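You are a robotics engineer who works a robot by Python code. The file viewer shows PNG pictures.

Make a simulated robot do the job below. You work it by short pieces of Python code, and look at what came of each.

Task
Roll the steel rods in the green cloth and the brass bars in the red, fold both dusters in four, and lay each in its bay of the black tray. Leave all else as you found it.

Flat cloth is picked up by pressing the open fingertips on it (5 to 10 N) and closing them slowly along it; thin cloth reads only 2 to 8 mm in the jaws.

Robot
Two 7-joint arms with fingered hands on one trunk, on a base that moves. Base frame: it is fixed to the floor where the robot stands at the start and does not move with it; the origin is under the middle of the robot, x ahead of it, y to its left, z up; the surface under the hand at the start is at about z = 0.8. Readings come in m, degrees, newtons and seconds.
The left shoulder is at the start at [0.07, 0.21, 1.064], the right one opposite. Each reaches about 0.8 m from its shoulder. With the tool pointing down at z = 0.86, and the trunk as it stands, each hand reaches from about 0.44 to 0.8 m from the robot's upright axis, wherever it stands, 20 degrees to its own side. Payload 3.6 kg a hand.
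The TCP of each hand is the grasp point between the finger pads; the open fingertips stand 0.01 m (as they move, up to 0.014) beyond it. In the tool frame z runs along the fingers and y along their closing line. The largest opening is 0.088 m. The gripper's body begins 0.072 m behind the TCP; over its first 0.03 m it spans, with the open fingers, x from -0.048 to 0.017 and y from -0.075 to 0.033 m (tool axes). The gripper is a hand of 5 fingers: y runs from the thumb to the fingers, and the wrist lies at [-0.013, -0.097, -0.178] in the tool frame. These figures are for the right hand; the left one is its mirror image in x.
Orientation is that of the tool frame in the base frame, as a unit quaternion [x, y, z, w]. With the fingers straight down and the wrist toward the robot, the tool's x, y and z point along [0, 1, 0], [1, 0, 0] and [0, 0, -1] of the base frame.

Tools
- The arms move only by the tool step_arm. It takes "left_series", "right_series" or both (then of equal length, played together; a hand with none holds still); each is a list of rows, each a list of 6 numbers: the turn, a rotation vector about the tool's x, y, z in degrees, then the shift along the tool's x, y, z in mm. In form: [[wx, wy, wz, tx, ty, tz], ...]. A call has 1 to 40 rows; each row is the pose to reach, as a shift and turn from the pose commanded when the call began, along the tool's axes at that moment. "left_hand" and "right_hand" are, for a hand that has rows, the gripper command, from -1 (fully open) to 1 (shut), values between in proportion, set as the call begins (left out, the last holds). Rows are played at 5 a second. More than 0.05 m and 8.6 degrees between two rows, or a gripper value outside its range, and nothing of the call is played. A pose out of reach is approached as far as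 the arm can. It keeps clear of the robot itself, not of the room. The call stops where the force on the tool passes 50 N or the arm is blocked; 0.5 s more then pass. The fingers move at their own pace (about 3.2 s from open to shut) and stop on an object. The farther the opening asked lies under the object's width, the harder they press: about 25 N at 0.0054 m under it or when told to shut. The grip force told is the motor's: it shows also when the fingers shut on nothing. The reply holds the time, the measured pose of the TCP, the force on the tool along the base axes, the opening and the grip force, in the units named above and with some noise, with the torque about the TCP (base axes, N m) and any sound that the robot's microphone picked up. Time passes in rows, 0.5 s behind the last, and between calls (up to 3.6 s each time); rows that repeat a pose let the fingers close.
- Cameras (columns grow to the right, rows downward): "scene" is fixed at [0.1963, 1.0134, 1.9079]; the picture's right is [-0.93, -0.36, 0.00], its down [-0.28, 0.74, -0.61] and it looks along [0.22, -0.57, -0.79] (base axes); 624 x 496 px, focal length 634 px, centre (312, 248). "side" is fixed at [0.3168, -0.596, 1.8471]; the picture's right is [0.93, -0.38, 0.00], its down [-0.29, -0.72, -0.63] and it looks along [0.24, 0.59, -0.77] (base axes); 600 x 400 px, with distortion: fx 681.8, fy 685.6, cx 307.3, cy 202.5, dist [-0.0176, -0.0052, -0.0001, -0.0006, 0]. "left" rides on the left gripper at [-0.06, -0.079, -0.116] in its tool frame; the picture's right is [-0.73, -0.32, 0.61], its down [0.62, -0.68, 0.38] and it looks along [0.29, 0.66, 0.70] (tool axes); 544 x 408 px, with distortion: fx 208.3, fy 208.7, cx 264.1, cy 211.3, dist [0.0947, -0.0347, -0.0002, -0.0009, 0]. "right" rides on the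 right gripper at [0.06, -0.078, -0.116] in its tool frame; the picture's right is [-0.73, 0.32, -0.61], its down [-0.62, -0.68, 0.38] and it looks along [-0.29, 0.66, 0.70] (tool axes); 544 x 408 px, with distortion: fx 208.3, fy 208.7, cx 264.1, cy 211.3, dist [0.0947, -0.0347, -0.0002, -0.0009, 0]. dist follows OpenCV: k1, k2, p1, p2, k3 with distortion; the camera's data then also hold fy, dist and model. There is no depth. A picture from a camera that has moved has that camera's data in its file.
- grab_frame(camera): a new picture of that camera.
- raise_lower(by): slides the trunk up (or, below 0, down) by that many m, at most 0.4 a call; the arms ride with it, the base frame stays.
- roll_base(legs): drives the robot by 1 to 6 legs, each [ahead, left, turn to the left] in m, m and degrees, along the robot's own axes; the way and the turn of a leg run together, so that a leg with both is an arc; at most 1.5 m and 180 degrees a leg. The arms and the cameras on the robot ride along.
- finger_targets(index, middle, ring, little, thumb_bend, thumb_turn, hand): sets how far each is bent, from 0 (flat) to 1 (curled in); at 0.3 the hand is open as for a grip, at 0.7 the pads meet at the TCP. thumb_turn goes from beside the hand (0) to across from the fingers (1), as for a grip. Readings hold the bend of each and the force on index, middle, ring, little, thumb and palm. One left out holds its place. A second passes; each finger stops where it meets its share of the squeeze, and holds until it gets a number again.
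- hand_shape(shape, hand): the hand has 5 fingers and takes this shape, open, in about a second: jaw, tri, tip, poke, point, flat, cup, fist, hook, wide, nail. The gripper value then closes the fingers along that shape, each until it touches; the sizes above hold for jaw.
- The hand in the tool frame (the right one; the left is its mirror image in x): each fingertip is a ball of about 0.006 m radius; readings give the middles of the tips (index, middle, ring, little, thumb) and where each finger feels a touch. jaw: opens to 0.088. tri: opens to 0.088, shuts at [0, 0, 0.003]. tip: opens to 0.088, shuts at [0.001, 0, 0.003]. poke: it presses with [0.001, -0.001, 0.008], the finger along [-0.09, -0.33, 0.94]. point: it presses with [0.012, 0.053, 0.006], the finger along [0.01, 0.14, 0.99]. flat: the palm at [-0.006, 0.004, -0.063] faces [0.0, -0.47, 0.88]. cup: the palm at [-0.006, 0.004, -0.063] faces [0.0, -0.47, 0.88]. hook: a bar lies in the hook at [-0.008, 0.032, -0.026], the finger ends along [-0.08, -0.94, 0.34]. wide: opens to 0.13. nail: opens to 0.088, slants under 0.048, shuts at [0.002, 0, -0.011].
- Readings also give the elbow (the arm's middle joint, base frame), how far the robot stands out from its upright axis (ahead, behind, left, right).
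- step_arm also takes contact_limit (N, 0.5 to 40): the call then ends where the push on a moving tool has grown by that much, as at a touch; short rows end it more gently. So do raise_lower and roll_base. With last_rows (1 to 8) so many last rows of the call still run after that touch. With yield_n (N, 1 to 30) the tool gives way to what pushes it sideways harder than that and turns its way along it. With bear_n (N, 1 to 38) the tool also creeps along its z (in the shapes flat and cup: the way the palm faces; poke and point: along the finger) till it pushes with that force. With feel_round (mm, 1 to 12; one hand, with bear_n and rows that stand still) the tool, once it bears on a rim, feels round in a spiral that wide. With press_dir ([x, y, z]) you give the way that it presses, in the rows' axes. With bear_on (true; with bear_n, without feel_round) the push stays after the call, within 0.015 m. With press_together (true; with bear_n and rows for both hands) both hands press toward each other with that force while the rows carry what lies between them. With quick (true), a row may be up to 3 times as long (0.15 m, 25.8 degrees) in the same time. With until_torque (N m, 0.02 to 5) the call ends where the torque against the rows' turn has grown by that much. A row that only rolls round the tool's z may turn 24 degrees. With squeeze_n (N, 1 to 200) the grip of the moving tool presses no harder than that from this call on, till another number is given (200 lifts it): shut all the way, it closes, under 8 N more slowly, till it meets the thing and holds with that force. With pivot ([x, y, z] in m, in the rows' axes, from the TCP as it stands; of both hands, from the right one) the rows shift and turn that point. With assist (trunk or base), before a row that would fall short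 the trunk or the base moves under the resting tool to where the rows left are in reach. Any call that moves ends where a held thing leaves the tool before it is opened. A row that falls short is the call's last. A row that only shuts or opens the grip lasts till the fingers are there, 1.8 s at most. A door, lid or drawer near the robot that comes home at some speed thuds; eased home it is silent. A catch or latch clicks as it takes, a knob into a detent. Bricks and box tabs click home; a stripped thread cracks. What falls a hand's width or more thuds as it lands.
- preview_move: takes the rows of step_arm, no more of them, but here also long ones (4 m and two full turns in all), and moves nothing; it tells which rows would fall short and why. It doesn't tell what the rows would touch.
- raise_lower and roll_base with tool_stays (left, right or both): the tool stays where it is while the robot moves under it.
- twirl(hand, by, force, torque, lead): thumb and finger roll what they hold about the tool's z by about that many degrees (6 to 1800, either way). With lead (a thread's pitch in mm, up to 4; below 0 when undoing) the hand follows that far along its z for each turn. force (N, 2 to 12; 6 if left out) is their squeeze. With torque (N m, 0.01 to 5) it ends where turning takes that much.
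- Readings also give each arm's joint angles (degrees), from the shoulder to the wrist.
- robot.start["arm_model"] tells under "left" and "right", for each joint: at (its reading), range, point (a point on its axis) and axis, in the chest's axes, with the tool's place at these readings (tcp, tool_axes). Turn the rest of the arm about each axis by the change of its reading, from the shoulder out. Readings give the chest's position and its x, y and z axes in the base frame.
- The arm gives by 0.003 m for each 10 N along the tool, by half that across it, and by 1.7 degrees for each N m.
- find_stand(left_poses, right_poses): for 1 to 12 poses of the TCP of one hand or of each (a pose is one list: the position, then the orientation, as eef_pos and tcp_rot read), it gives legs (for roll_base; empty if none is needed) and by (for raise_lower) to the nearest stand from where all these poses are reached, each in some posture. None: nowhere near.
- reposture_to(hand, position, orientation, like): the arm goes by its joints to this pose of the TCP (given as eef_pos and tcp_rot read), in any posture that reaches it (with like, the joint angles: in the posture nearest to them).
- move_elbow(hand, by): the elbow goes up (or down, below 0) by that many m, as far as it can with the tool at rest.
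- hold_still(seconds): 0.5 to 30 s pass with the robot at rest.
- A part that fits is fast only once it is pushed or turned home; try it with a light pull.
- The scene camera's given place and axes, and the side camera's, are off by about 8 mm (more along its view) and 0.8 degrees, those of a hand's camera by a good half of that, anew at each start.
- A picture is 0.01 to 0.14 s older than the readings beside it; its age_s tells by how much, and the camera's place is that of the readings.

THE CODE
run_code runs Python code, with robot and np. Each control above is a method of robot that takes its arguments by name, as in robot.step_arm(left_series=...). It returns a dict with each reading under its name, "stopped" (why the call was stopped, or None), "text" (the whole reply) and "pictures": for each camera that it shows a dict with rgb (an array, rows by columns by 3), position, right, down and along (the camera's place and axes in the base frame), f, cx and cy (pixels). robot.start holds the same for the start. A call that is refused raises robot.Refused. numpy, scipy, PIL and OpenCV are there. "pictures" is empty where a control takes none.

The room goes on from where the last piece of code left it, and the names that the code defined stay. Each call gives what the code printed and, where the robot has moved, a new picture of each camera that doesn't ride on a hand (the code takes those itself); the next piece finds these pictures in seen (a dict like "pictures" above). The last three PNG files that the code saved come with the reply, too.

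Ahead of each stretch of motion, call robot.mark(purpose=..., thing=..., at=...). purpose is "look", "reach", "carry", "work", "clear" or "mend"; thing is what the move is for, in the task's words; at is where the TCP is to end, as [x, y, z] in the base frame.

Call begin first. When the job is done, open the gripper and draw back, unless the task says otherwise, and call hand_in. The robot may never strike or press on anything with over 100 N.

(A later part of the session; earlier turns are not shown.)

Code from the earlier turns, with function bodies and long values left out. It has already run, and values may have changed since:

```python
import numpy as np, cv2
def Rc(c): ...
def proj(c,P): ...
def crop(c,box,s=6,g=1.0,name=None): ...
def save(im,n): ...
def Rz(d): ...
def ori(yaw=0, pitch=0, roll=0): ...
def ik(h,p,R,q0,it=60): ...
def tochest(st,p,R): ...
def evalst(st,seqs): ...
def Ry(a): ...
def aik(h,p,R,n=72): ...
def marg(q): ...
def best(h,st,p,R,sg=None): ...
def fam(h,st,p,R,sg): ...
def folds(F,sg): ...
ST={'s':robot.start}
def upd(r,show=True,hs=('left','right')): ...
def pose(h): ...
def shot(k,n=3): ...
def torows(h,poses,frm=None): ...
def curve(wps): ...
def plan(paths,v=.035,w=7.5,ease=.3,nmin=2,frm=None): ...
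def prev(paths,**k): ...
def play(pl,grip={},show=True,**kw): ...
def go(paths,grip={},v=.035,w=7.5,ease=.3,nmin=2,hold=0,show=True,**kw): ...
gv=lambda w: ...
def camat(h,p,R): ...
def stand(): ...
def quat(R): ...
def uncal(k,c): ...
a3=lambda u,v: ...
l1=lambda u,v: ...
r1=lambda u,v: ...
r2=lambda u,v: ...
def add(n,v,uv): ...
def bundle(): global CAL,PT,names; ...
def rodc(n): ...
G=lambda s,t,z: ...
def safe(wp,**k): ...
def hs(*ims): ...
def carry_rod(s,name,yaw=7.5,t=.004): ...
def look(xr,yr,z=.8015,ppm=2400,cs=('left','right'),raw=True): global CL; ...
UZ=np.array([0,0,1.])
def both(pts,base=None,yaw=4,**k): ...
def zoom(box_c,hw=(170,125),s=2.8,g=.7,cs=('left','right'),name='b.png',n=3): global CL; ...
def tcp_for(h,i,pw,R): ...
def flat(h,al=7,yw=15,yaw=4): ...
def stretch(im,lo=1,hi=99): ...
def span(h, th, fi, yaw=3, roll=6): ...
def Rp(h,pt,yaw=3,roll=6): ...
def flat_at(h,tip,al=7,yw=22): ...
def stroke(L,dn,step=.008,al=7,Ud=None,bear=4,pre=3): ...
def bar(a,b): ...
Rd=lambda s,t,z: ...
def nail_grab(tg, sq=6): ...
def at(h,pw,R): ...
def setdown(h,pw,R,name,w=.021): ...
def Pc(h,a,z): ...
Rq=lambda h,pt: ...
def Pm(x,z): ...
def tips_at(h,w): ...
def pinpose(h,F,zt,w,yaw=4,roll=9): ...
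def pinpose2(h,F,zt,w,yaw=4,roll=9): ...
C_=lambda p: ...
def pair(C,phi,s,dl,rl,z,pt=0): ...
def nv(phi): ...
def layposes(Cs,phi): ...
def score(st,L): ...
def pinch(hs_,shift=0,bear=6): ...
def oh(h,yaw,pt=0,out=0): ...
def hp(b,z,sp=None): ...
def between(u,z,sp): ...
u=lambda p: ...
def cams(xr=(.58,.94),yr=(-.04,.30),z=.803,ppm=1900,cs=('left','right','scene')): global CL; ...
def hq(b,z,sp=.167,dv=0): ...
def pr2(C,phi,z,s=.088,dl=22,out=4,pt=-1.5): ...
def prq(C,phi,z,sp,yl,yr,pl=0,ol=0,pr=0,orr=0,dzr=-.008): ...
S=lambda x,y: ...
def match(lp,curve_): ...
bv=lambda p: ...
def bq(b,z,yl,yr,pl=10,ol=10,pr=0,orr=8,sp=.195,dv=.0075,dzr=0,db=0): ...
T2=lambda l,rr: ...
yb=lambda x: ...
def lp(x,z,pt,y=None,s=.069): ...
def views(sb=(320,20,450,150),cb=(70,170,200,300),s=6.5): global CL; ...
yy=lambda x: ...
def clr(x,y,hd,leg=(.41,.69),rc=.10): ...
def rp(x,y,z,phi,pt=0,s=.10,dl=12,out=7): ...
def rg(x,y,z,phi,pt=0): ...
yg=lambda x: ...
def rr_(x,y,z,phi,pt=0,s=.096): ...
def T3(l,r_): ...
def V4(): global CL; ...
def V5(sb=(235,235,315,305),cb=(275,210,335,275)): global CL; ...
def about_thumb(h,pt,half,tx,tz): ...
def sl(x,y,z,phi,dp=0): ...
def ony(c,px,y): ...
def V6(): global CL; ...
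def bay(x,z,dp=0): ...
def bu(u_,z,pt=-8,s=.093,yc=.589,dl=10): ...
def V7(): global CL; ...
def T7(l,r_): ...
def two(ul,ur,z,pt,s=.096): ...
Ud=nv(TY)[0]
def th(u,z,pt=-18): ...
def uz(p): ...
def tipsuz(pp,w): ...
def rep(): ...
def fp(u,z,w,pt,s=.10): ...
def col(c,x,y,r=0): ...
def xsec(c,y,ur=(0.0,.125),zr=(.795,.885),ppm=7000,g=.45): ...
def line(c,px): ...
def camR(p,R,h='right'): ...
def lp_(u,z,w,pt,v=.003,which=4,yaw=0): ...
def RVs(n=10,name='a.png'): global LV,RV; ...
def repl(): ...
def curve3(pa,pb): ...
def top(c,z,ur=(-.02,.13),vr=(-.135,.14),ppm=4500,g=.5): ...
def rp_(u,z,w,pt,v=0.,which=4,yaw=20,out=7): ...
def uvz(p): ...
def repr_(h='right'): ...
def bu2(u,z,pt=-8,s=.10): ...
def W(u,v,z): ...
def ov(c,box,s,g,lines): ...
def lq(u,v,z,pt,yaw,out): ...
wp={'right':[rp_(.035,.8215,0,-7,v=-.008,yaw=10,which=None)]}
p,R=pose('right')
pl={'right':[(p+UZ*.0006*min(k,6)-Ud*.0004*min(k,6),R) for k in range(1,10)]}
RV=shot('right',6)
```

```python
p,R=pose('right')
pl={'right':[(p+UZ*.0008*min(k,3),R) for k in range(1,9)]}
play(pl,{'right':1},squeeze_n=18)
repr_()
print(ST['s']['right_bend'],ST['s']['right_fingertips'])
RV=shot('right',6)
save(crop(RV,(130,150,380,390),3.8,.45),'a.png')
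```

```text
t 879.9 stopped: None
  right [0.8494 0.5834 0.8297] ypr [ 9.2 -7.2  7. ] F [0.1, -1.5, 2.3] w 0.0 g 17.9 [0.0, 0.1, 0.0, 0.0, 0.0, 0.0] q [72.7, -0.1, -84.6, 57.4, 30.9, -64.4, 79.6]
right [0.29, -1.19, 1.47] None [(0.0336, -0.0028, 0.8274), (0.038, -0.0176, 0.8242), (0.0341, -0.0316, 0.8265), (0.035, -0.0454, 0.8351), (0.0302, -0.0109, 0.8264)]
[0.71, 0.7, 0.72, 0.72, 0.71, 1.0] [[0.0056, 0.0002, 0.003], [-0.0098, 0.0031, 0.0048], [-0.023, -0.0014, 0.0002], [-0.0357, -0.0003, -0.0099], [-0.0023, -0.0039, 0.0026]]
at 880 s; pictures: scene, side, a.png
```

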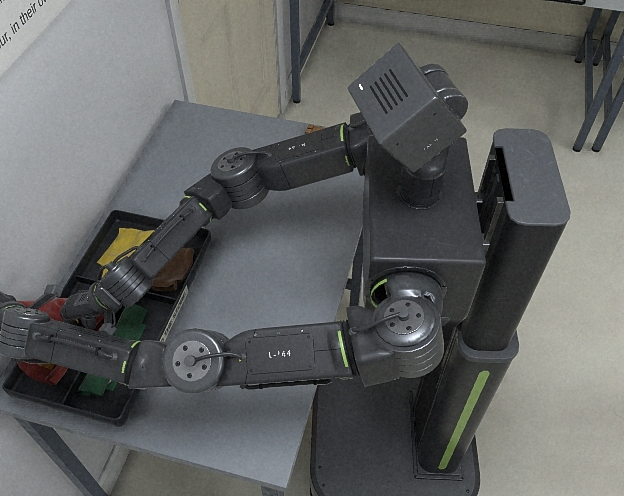

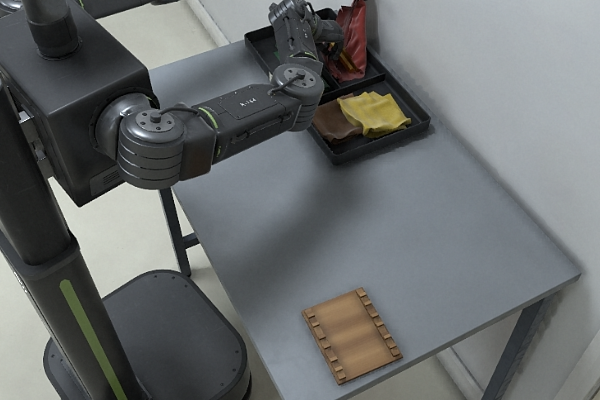

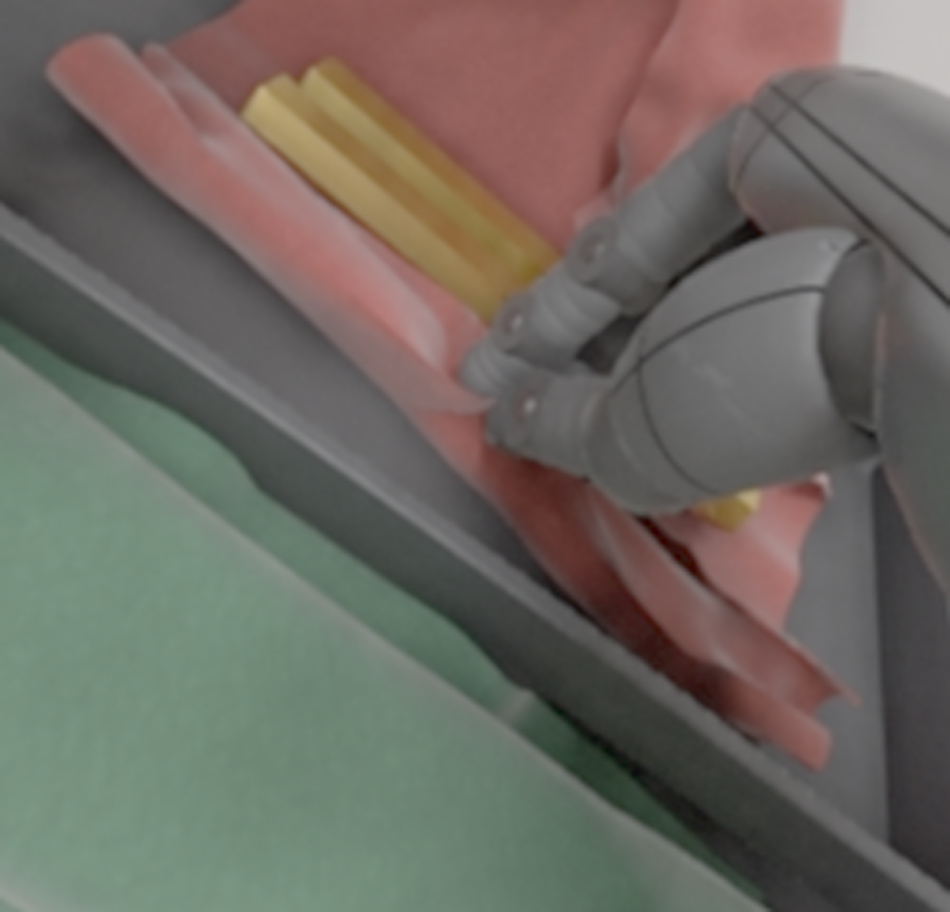

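```python
wp={'right':[rp_(.036,.841,0,-9,v=-.008,yaw=10,which=None),rp_(.047,.850,0,-12,v=-.008,yaw=10,which=None),rp_(.058,.851,0,-14,v=-.008,yaw=10,which=None)]}
robot.mark(purpose='work',thing='red cloth, inner flap',at=[float(x) for x in wp['right'][-1][0]])
go(wp,v=.005,hold=2,contact_limit=6)
repr_();repr_('left')
RV=shot('right',8);side=shot('side',6);scene=shot('scene',6)
save(hs(crop(RV,(110,130,380,390),3.5,.45),crop(scene,(10,290,130,410),7,.6)),'a.png')
save(top(RV,.818,ur=(-.01,.12)),'b.png')
```

```text
t 882.8 stopped: None
  right [0.8736 0.5872 0.8504] ypr [  8.1 -13.8   7.5] F [-1.2, -0.8, -1.6] w 0.0 g 17.6 [0.0, 0.1, 0.0, 0.1, 0.1, 0.0] q [73.8, -0.7, -85.1, 55.6, 24.9, -62.5, 82.5]
right [-0.99, -0.78, -1.39] None [(0.0576, -0.0013, 0.8495), (0.063, -0.0166, 0.8447), (0.0585, -0.03, 0.847), (0.0583, -0.0439, 0.8554), (0.055, -0.012, 0.847)]
left [-0.03, 0.08, -0.52] None [(0.1412, 0.0073, 0.9291), (0.1421, 0.0231, 0.9237), (0.1429, 0.0362, 0.9196), (0.145, 0.0525, 0.9246), (0.1367, 0.0156, 0.9263)]
at 883 s; pictures: scene, side, a.png, b.png
```

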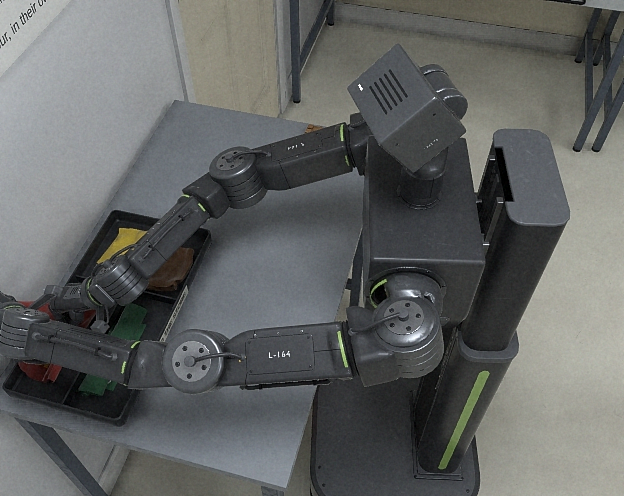

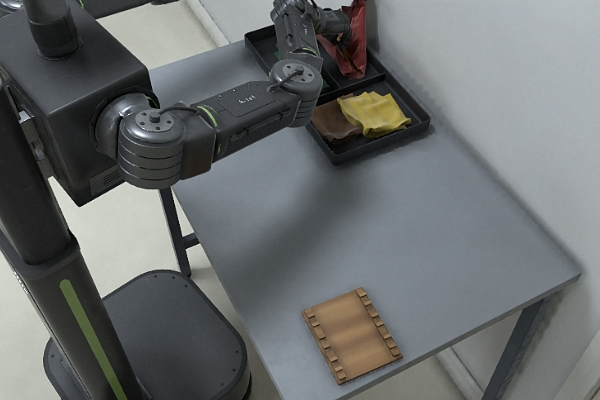

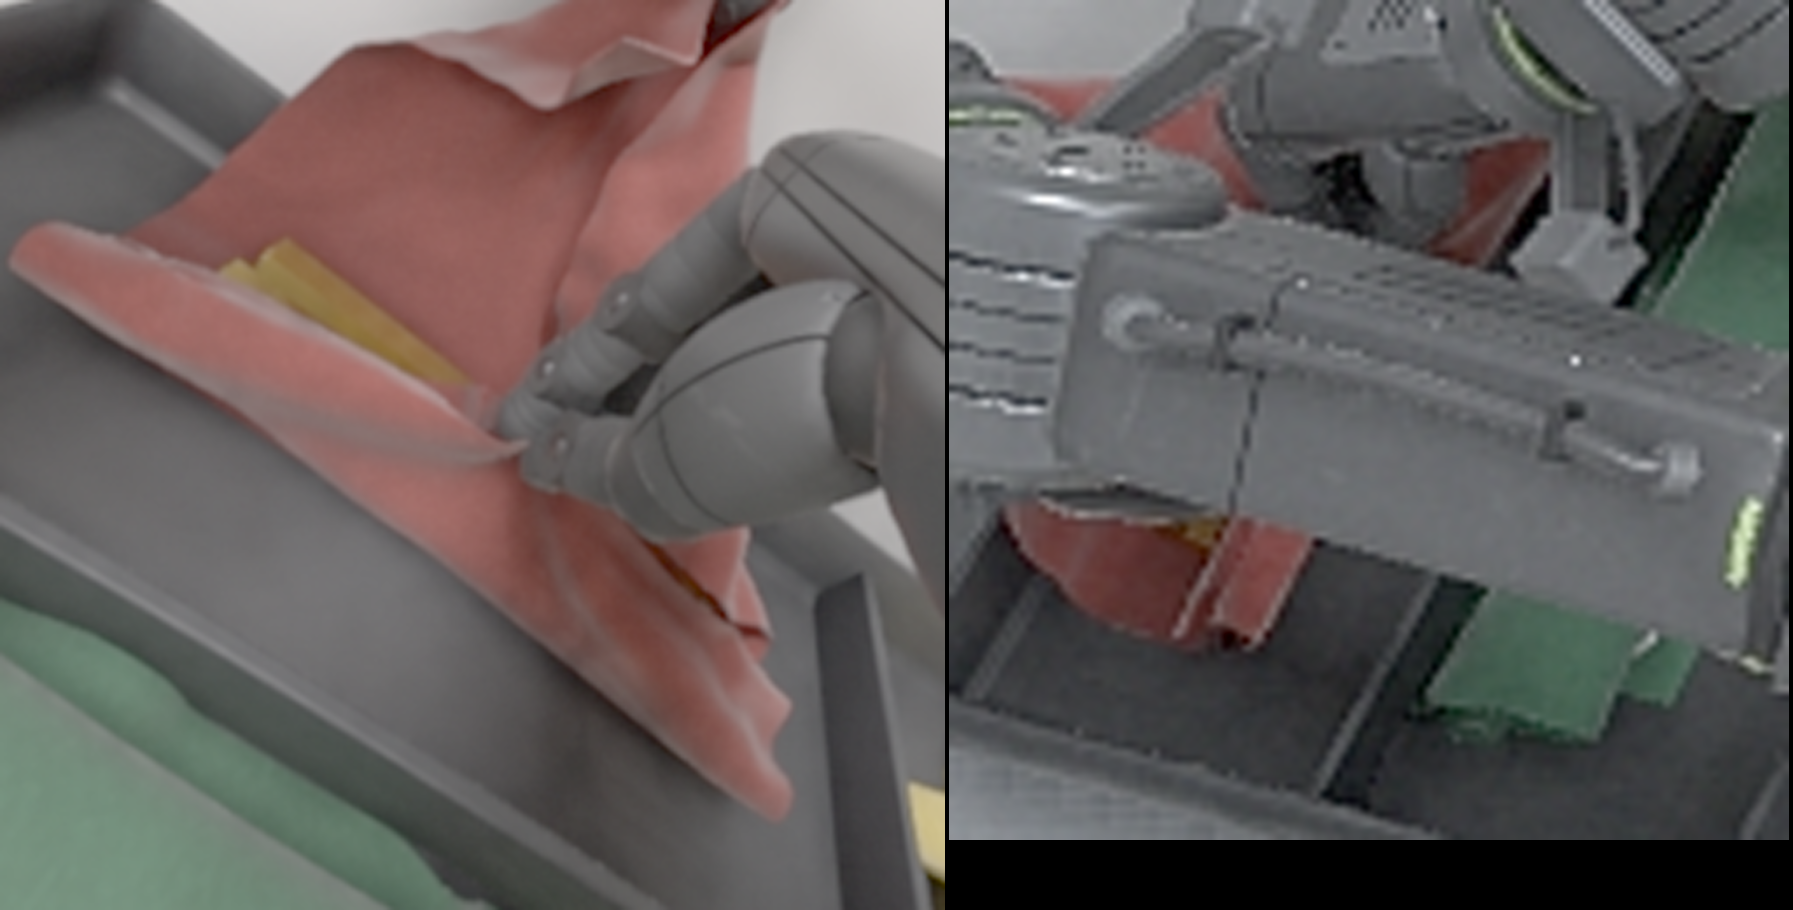

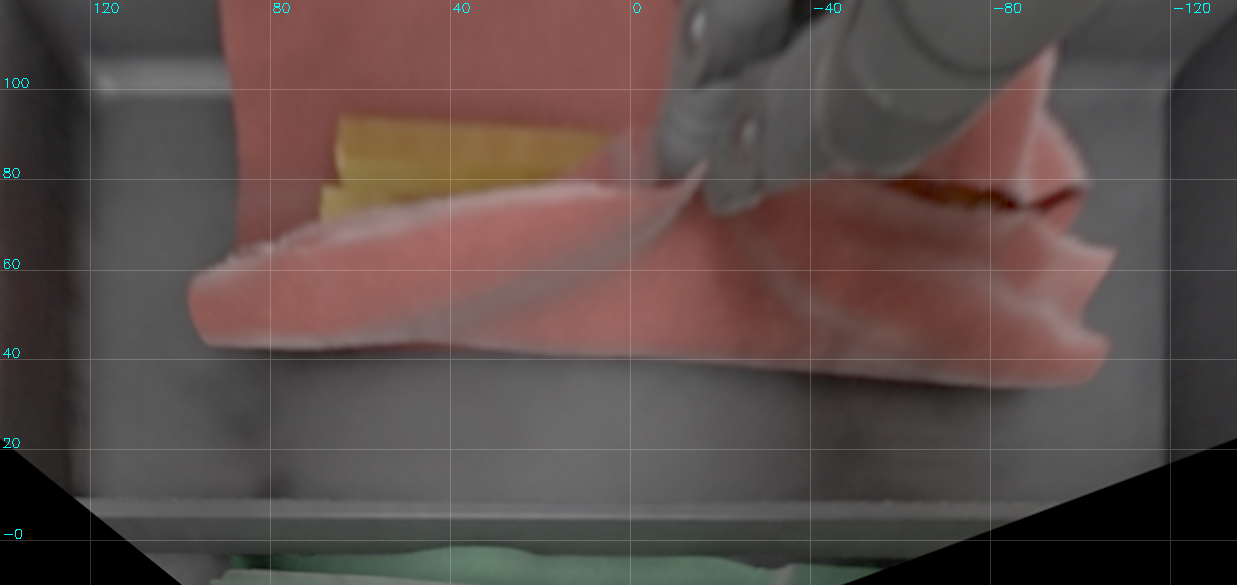

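```python
wp={'right':[rp_(.068,.845,0,-11,v=-.006,yaw=9,which=None),rp_(.076,.836,0,-8,v=-.004,yaw=8,which=None),rp_(.078,.8315,0,-6,v=-.003,yaw=8,which=None)]}
if safe(wp,v=.004):
    go(wp,v=.004,contact_limit=5)
    repr_();repr_('left')
    RV=shot('right',8);LV=shot('left',6);scene=shot('scene',6)
    save(hs(crop(RV,(110,130,380,390),3.5,.45),crop(LV,(260,230,540,408),3.3,.45)),'a.png')
    save(top(RV,.818,ur=(-.01,.12)),'b.png')
```

```text
t 885.6 stopped: None
  right [0.8936 0.5934 0.8311] ypr [ 7.3 -6.1  7. ] F [-0.9, -0.6, 0.9] w 0.0 g 18.4 [0.1, 0.0, 0.0, 0.0, 0.1, 0.0] q [74.5, -11.3, -80.3, 30.2, 35.3, -54.3, 67.7]
right None None [(0.0777, 0.0021, 0.8287), (0.0823, -0.0129, 0.8265), (0.0782, -0.0257, 0.828), (0.0789, -0.0395, 0.8365), (0.075, -0.0077, 0.8282)]
left None None [(0.141, 0.0072, 0.9291), (0.1419, 0.023, 0.9237), (0.1427, 0.0361, 0.9196), (0.1448, 0.0525, 0.9246), (0.1365, 0.0155, 0.9263)]
at 886 s; pictures: scene, side, a.png, b.png
```

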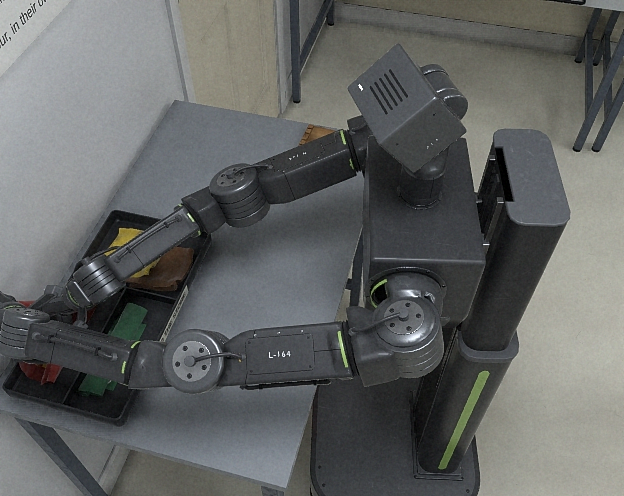

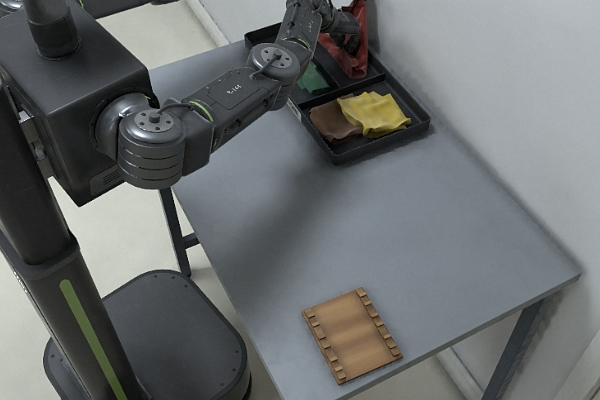

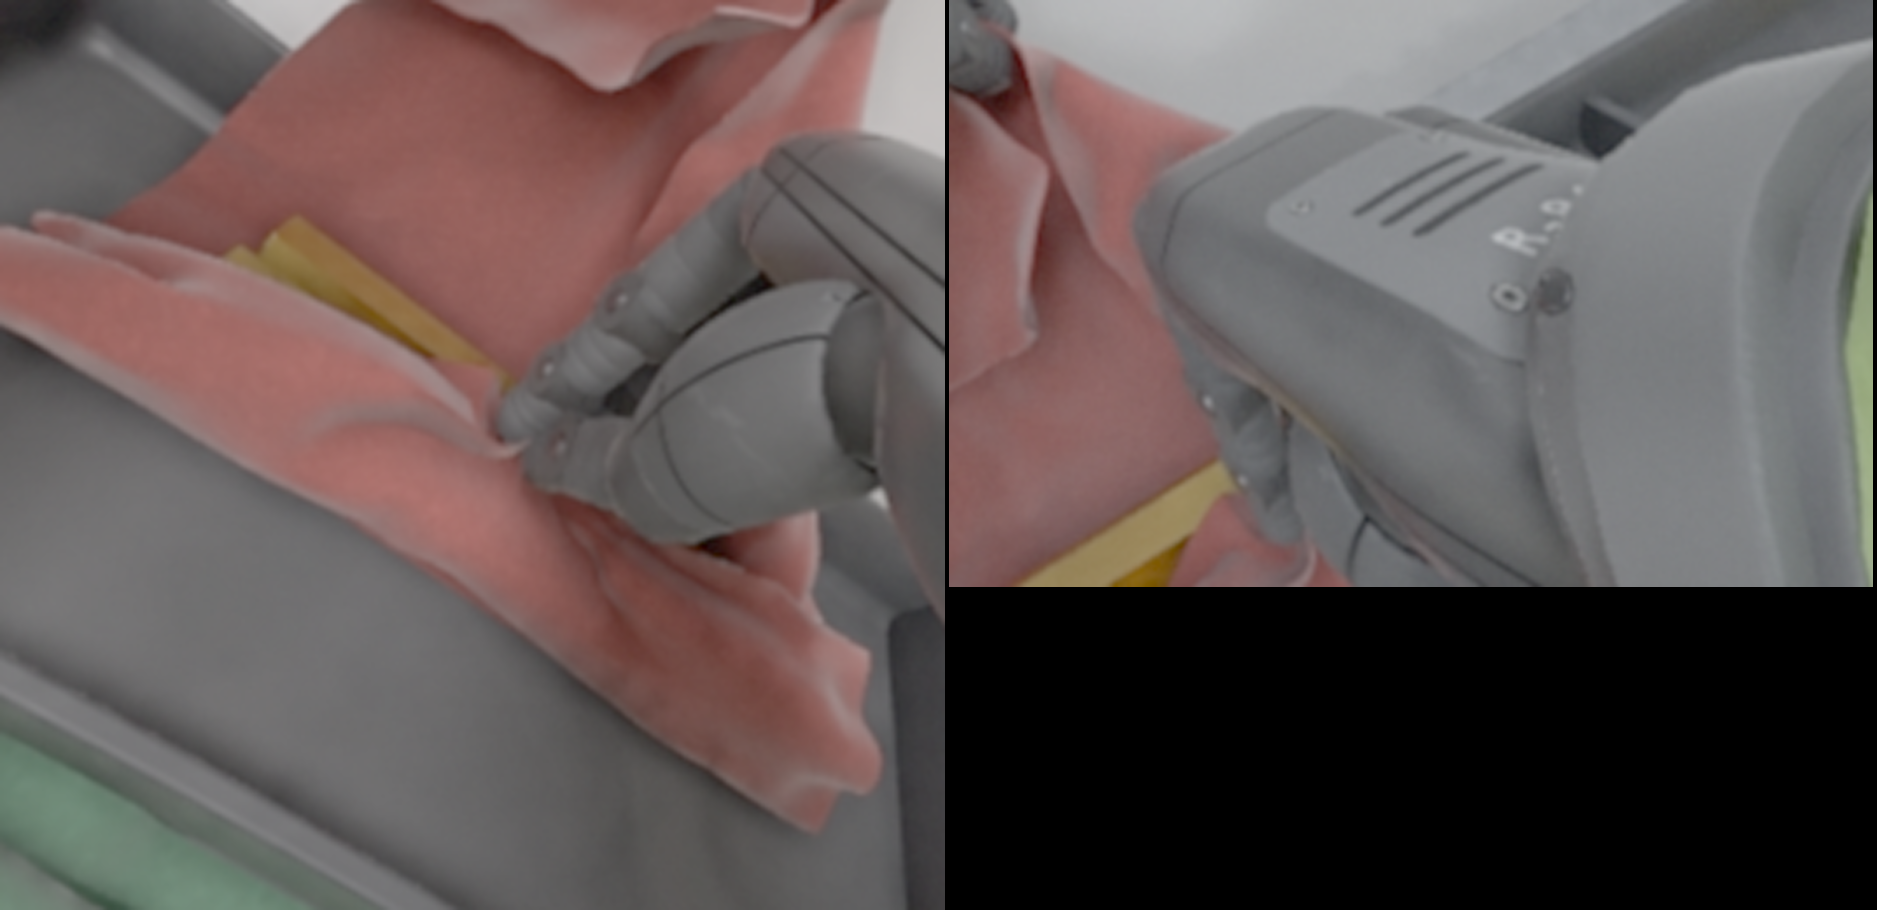

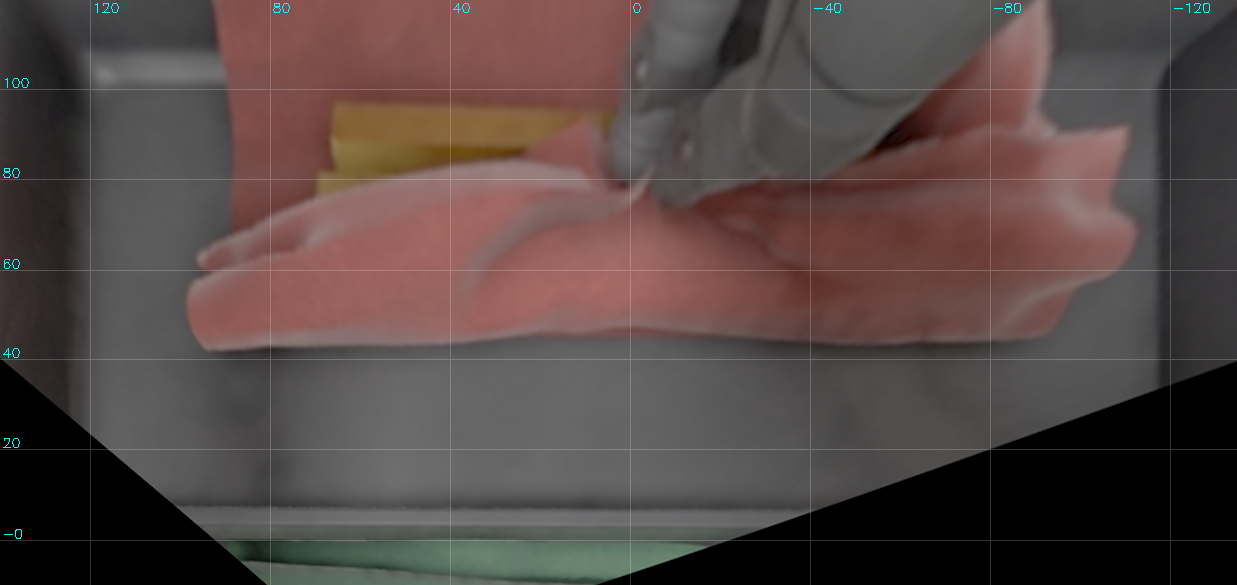

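```python
p,R=pose('right')
robot.mark(purpose='clear',thing='red cloth, inner flap',at=[float(x) for x in rp_(.075,.870,0,-23,v=-.16,yaw=53,out=0,which=None)[0]])
pl={'right':[(p+UZ*z+Ud*u,R) for u,z in[(.001,.001),(.003,.002),(.005,.004),(.006,.007),(.005,.012),(.003,.018)]]}
play(pl,{'right':gv(.016)},show=False)
wp={'right':[rp_(.062,.862,0,-11,v=-.02,yaw=14,which=None),rp_(.048,.868,0,-16,v=-.08,yaw=30,out=5,which=None),rp_(.056,.870,0,-21,v=-.13,yaw=45,out=2,which=None),rp_(.075,.870,0,-23,v=-.16,yaw=53,out=0,which=None)]}
if safe(wp,v=.02):
    go(wp,grip={'right':gv(.028)},v=.02)
    RV=shot('right',8);LV=shot('left',8)
    save(hs(crop(RV,(85,25,275,275),3.8,.45),crop(LV,(200,190,500,408),3.6,.45)),'a.png')
    save(np.vstack([top(LV,.818),top(RV,.818)]),'b.png')
```

```text
t 891.3 stopped: None
  right [0.9055 0.4343 0.8699] ypr [ 53.  -22.7   0.2] F [-0.4, -0.4, 0.3] w 0.0288 g 0.0 [0.0, 0.0, 0.0, 0.0, 0.0, 0.0] q [81.8, 37.0, -98.9, 80.2, 58.7, -17.5, 30.6]
at 891 s; pictures: scene, side, a.png, b.png
```

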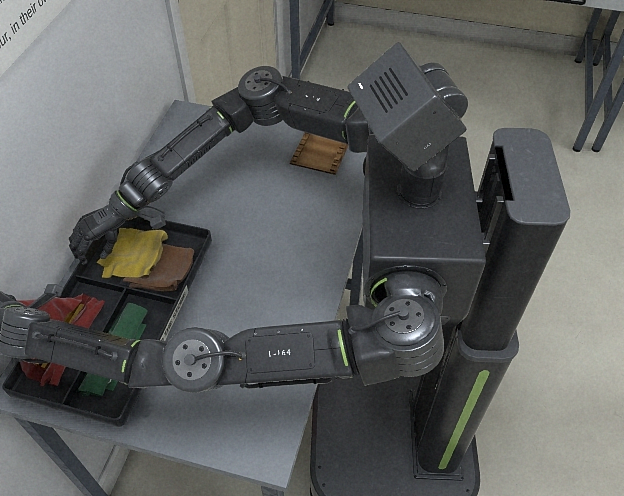

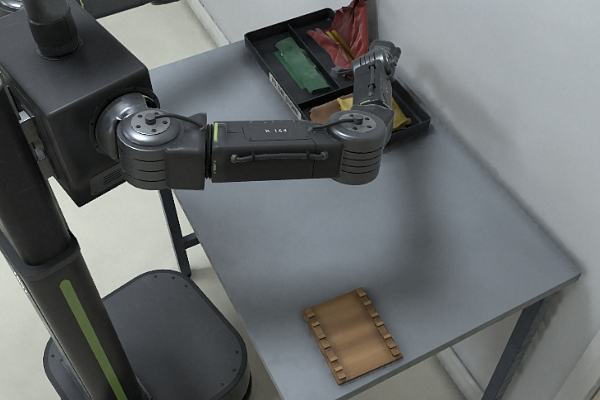

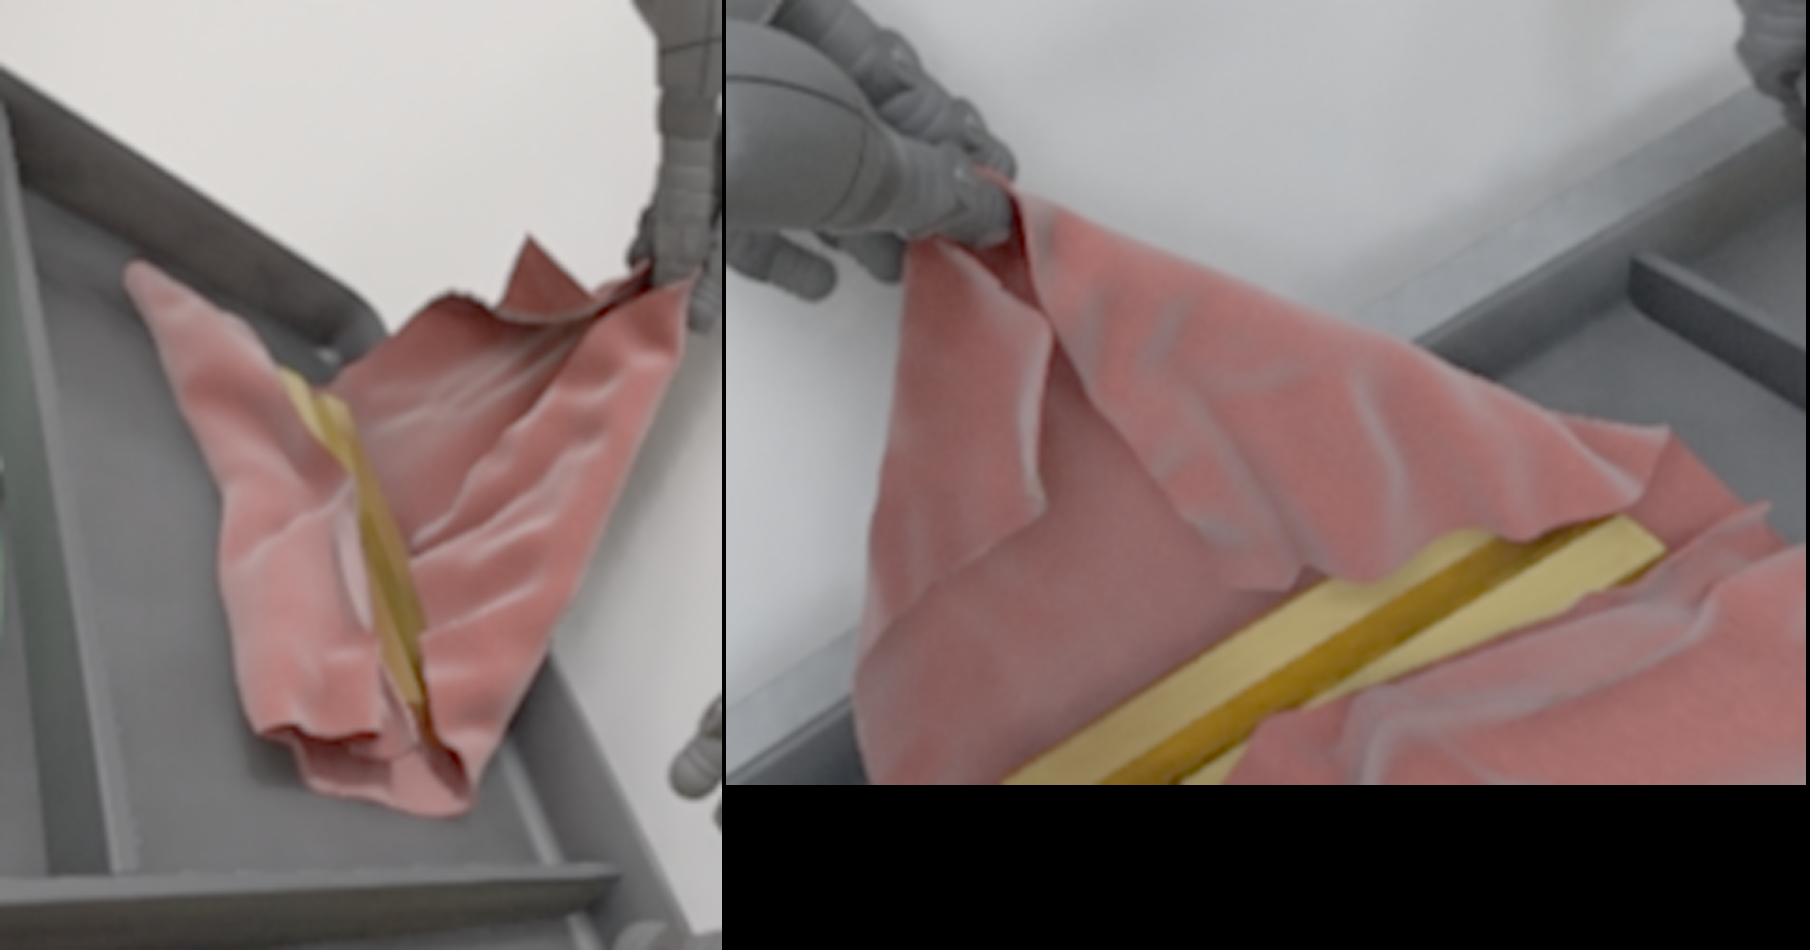

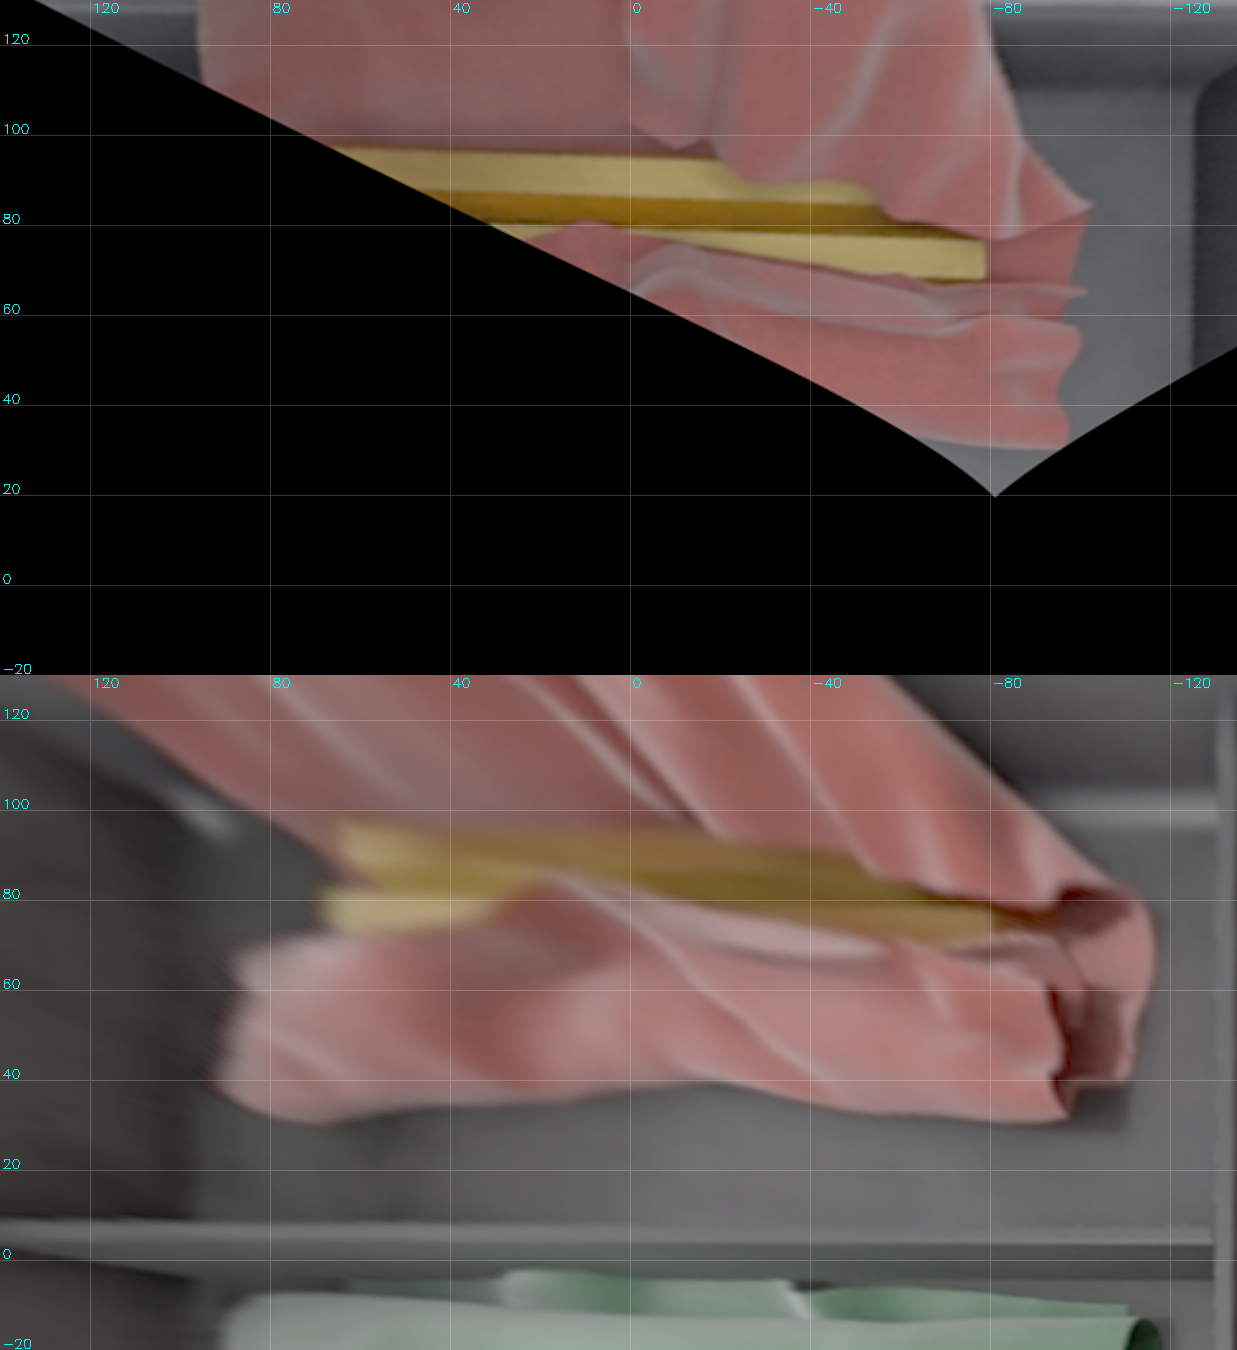

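```python
from scipy.optimize import least_squares
def tri2(obs):
    f=lambda X:np.concatenate([proj(c,X[None])[0]-np.array(px) for c,px in obs])
    r=least_squares(f,W(.08,0,.85));return uvz(r.x),np.round(r.fun,1)
Lp=lambda x,y:((x-726)/3.6+200-.5,y/3.6+190-.5)
Rp=lambda x,y:(x/3.8+85-.5,y/3.8+25-.5)
print('right wing tip',tri2([(LV,Lp(1238,590)),(RV,Rp(410,553))]))
print('left wing tip',tri2([(LV,Lp(1045,508)),(RV,Rp(530,235))]))
print('right base',tri2([(LV,Lp(1668,428)),(RV,Rp(470,795))]))
print('flap right corner',tri2([(LV,Lp(1768,503)),(RV,Rp(415,750))]))
print('mid bar right end',tri2([(LV,Lp(1665,548)),(RV,Rp(412,705))]))
save(hs(crop(RV,(170,70,275,245),5.4,.45),crop(LV,(260,230,480,380),5,.45)),'a.png')
```

```text
right wing tip ((0.106, -0.0013, 0.8094), array([-0., -0., -0., -0.]))
left wing tip ((0.0884, 0.027, 0.9056), array([-0.3, -2.8, -5.9, -0.5]))
right base ((0.0863, -0.1058, 0.8126), array([-0. , -0.3, -0.4, -0. ]))
flap right corner ((0.0648, -0.1, 0.8214), array([-0.1, -1. , -1.4, -0.2]))
mid bar right end ((0.07, -0.0809, 0.8171), array([-0.3, -2.8, -4.2, -0.6]))
at 891 s; pictures: a.png
```

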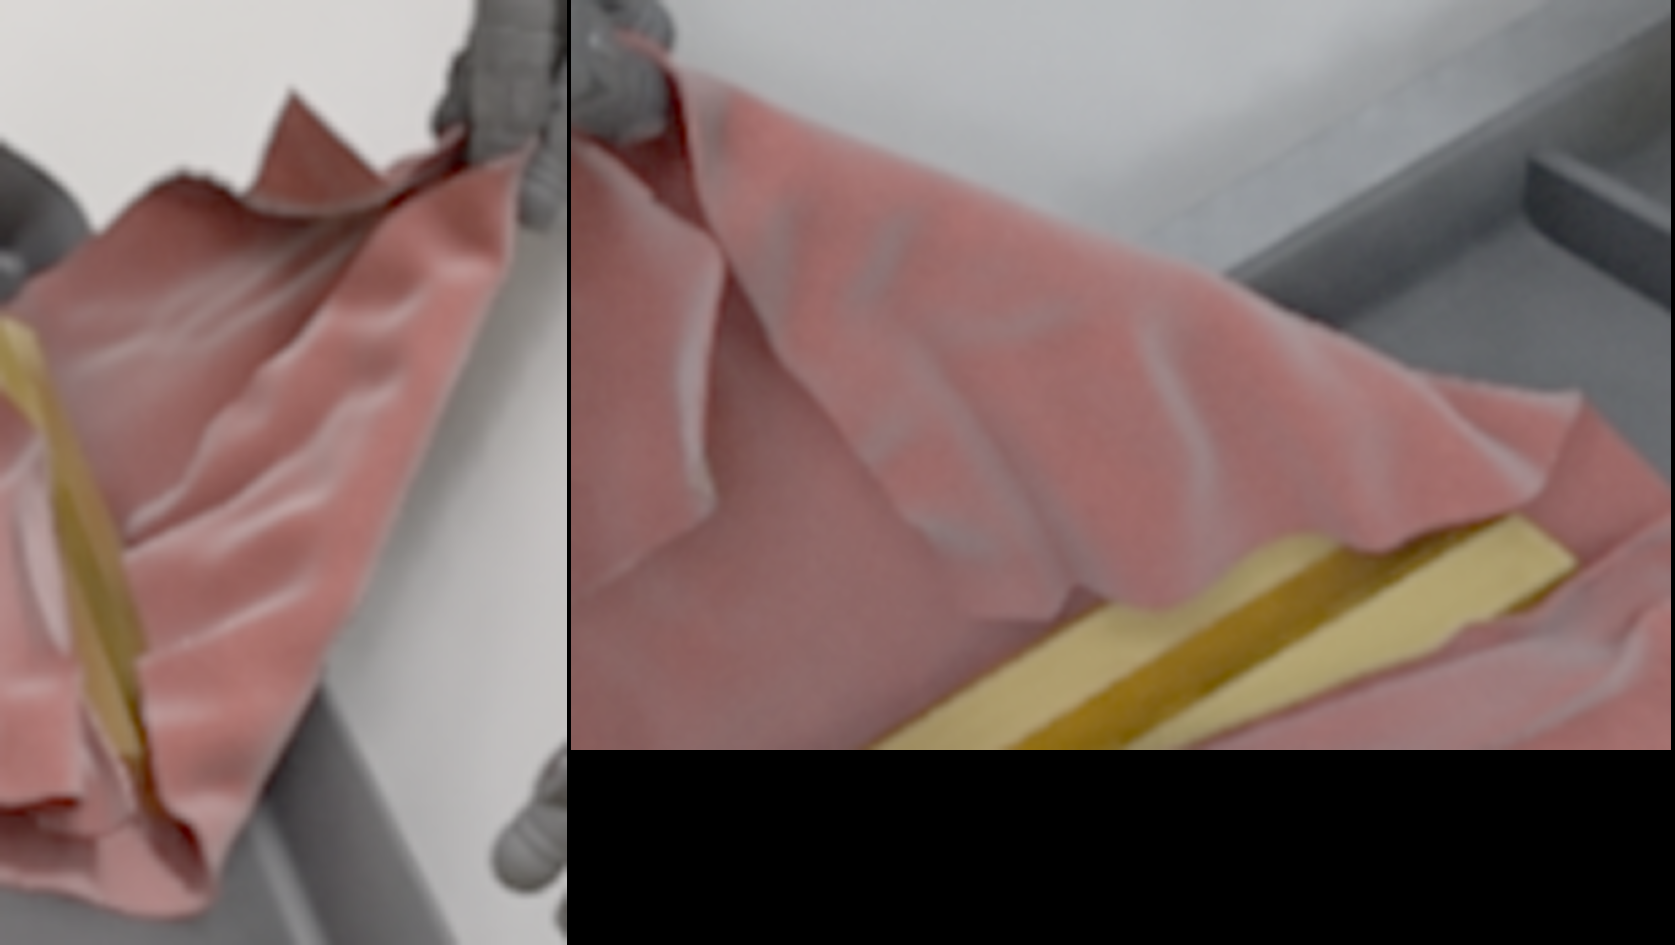

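```python
import inspect
sc=shot('scene');sd=shot('side');RV=shot('right');LV=shot('left')
save(hs(crop(sd,(235,0,445,175),4.4,.75),crop(sc,(0,200,220,430),3.4,.75)),'a.png')
save(hs(crop(RV,(85,25,275,275),3.8,.45),crop(LV,(100,100,470,408),2.8,.5)),'b.png')
print(uvz(pose('left')[0]),uvz(pose('right')[0]))
repr_('left');repr_('right')
print(ST['s']['text'])
```

```text
(0.1385, 0.0145, 0.9295) (0.0756, -0.1624, 0.8699)
left None None [(0.1413, 0.0062, 0.9292), (0.1422, 0.0221, 0.9238), (0.143, 0.0352, 0.9197), (0.1451, 0.0515, 0.9247), (0.1368, 0.0145, 0.9264)]
right None None [(0.085, -0.1446, 0.8748), (0.0956, -0.1541, 0.8746), (0.1053, -0.1641, 0.8778), (0.1134, -0.1743, 0.8877), (0.063, -0.1761, 0.8603)]
clock: 891.3
left_eef_pos: [0.9518, 0.6162, 0.9295]
left_tcp_rot: [0.715, 0.648, -0.022, 0.261]
left_wrist_force: [0.5, 0.2, -0.2]
left_ft_torque: [-0.01, 0.07, -0.05]
left_width: 0.0
left_finger_force: 18.0
left_shape: jaw
left_bend: [0.68, 0.71, 0.72, 0.72, 0.32, 1.0]
left_finger forces: [0.1, 0.1, 0.1, 0.0, 0.0, 0.1]
left_fingertips: [[-0.0066, 0.0034, 0.0045], [0.0098, 0.0006, 0.0026], [0.0233, -0.0015, 0.0008], [0.0366, 0.0004, -0.01], [0.0008, -0.0027, 0.0022]]
left_joint angles: [77.3, 9.2, -61.2, 26.0, 100.1, -38.1, -21.5]
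left_elbow: [0.516, 0.654, 1.063]
right_eef_pos: [0.9055, 0.4343, 0.8699]
right_tcp_rot: [0.311, 0.93, 0.187, 0.061]
right_wrist_force: [-0.4, -0.4, 0.3]
right_ft_torque: [0.0, 0.0, -0.04]
right_width: 0.0288
right_finger_force: 0.0
right_shape: jaw
right_bend: [0.57, 0.57, 0.57, 0.57, 0.57, 1.0]
right_finger forces: [0.0, 0.0, 0.0, 0.0, 0.0, 0.0]
right_fingertips: [[0.005, 0.0198, 0.003], [-0.0092, 0.0199, 0.0032], [-0.0231, 0.0203, -0.0001], [-0.0359, 0.0222, -0.0101], [0.0001, -0.0209, 0.0017]]
right_joint angles: [81.8, 37.0, -98.9, 80.2, 58.7, -17.5, 30.6]
right_elbow: [0.66, 0.064, 1.075]
right joints allow a turn about the tool's z of: [140.0, 0.0]
trunk travel left (down, up): [-0.652, 0.288]
robot x, y, heading: [0.233, 0.3161, 17.9]
stands out: [0.81, 0.27, 0.3, 0.44]
chest position: [0.2372, 0.3182, 1.1167]
chest axes: [[0.9518, 0.3068, -0.004], [-0.3068, 0.9518, 0.0004], [0.0039, 0.0009, 1.0]]
at 891 s; pictures: a.png, b.png
```

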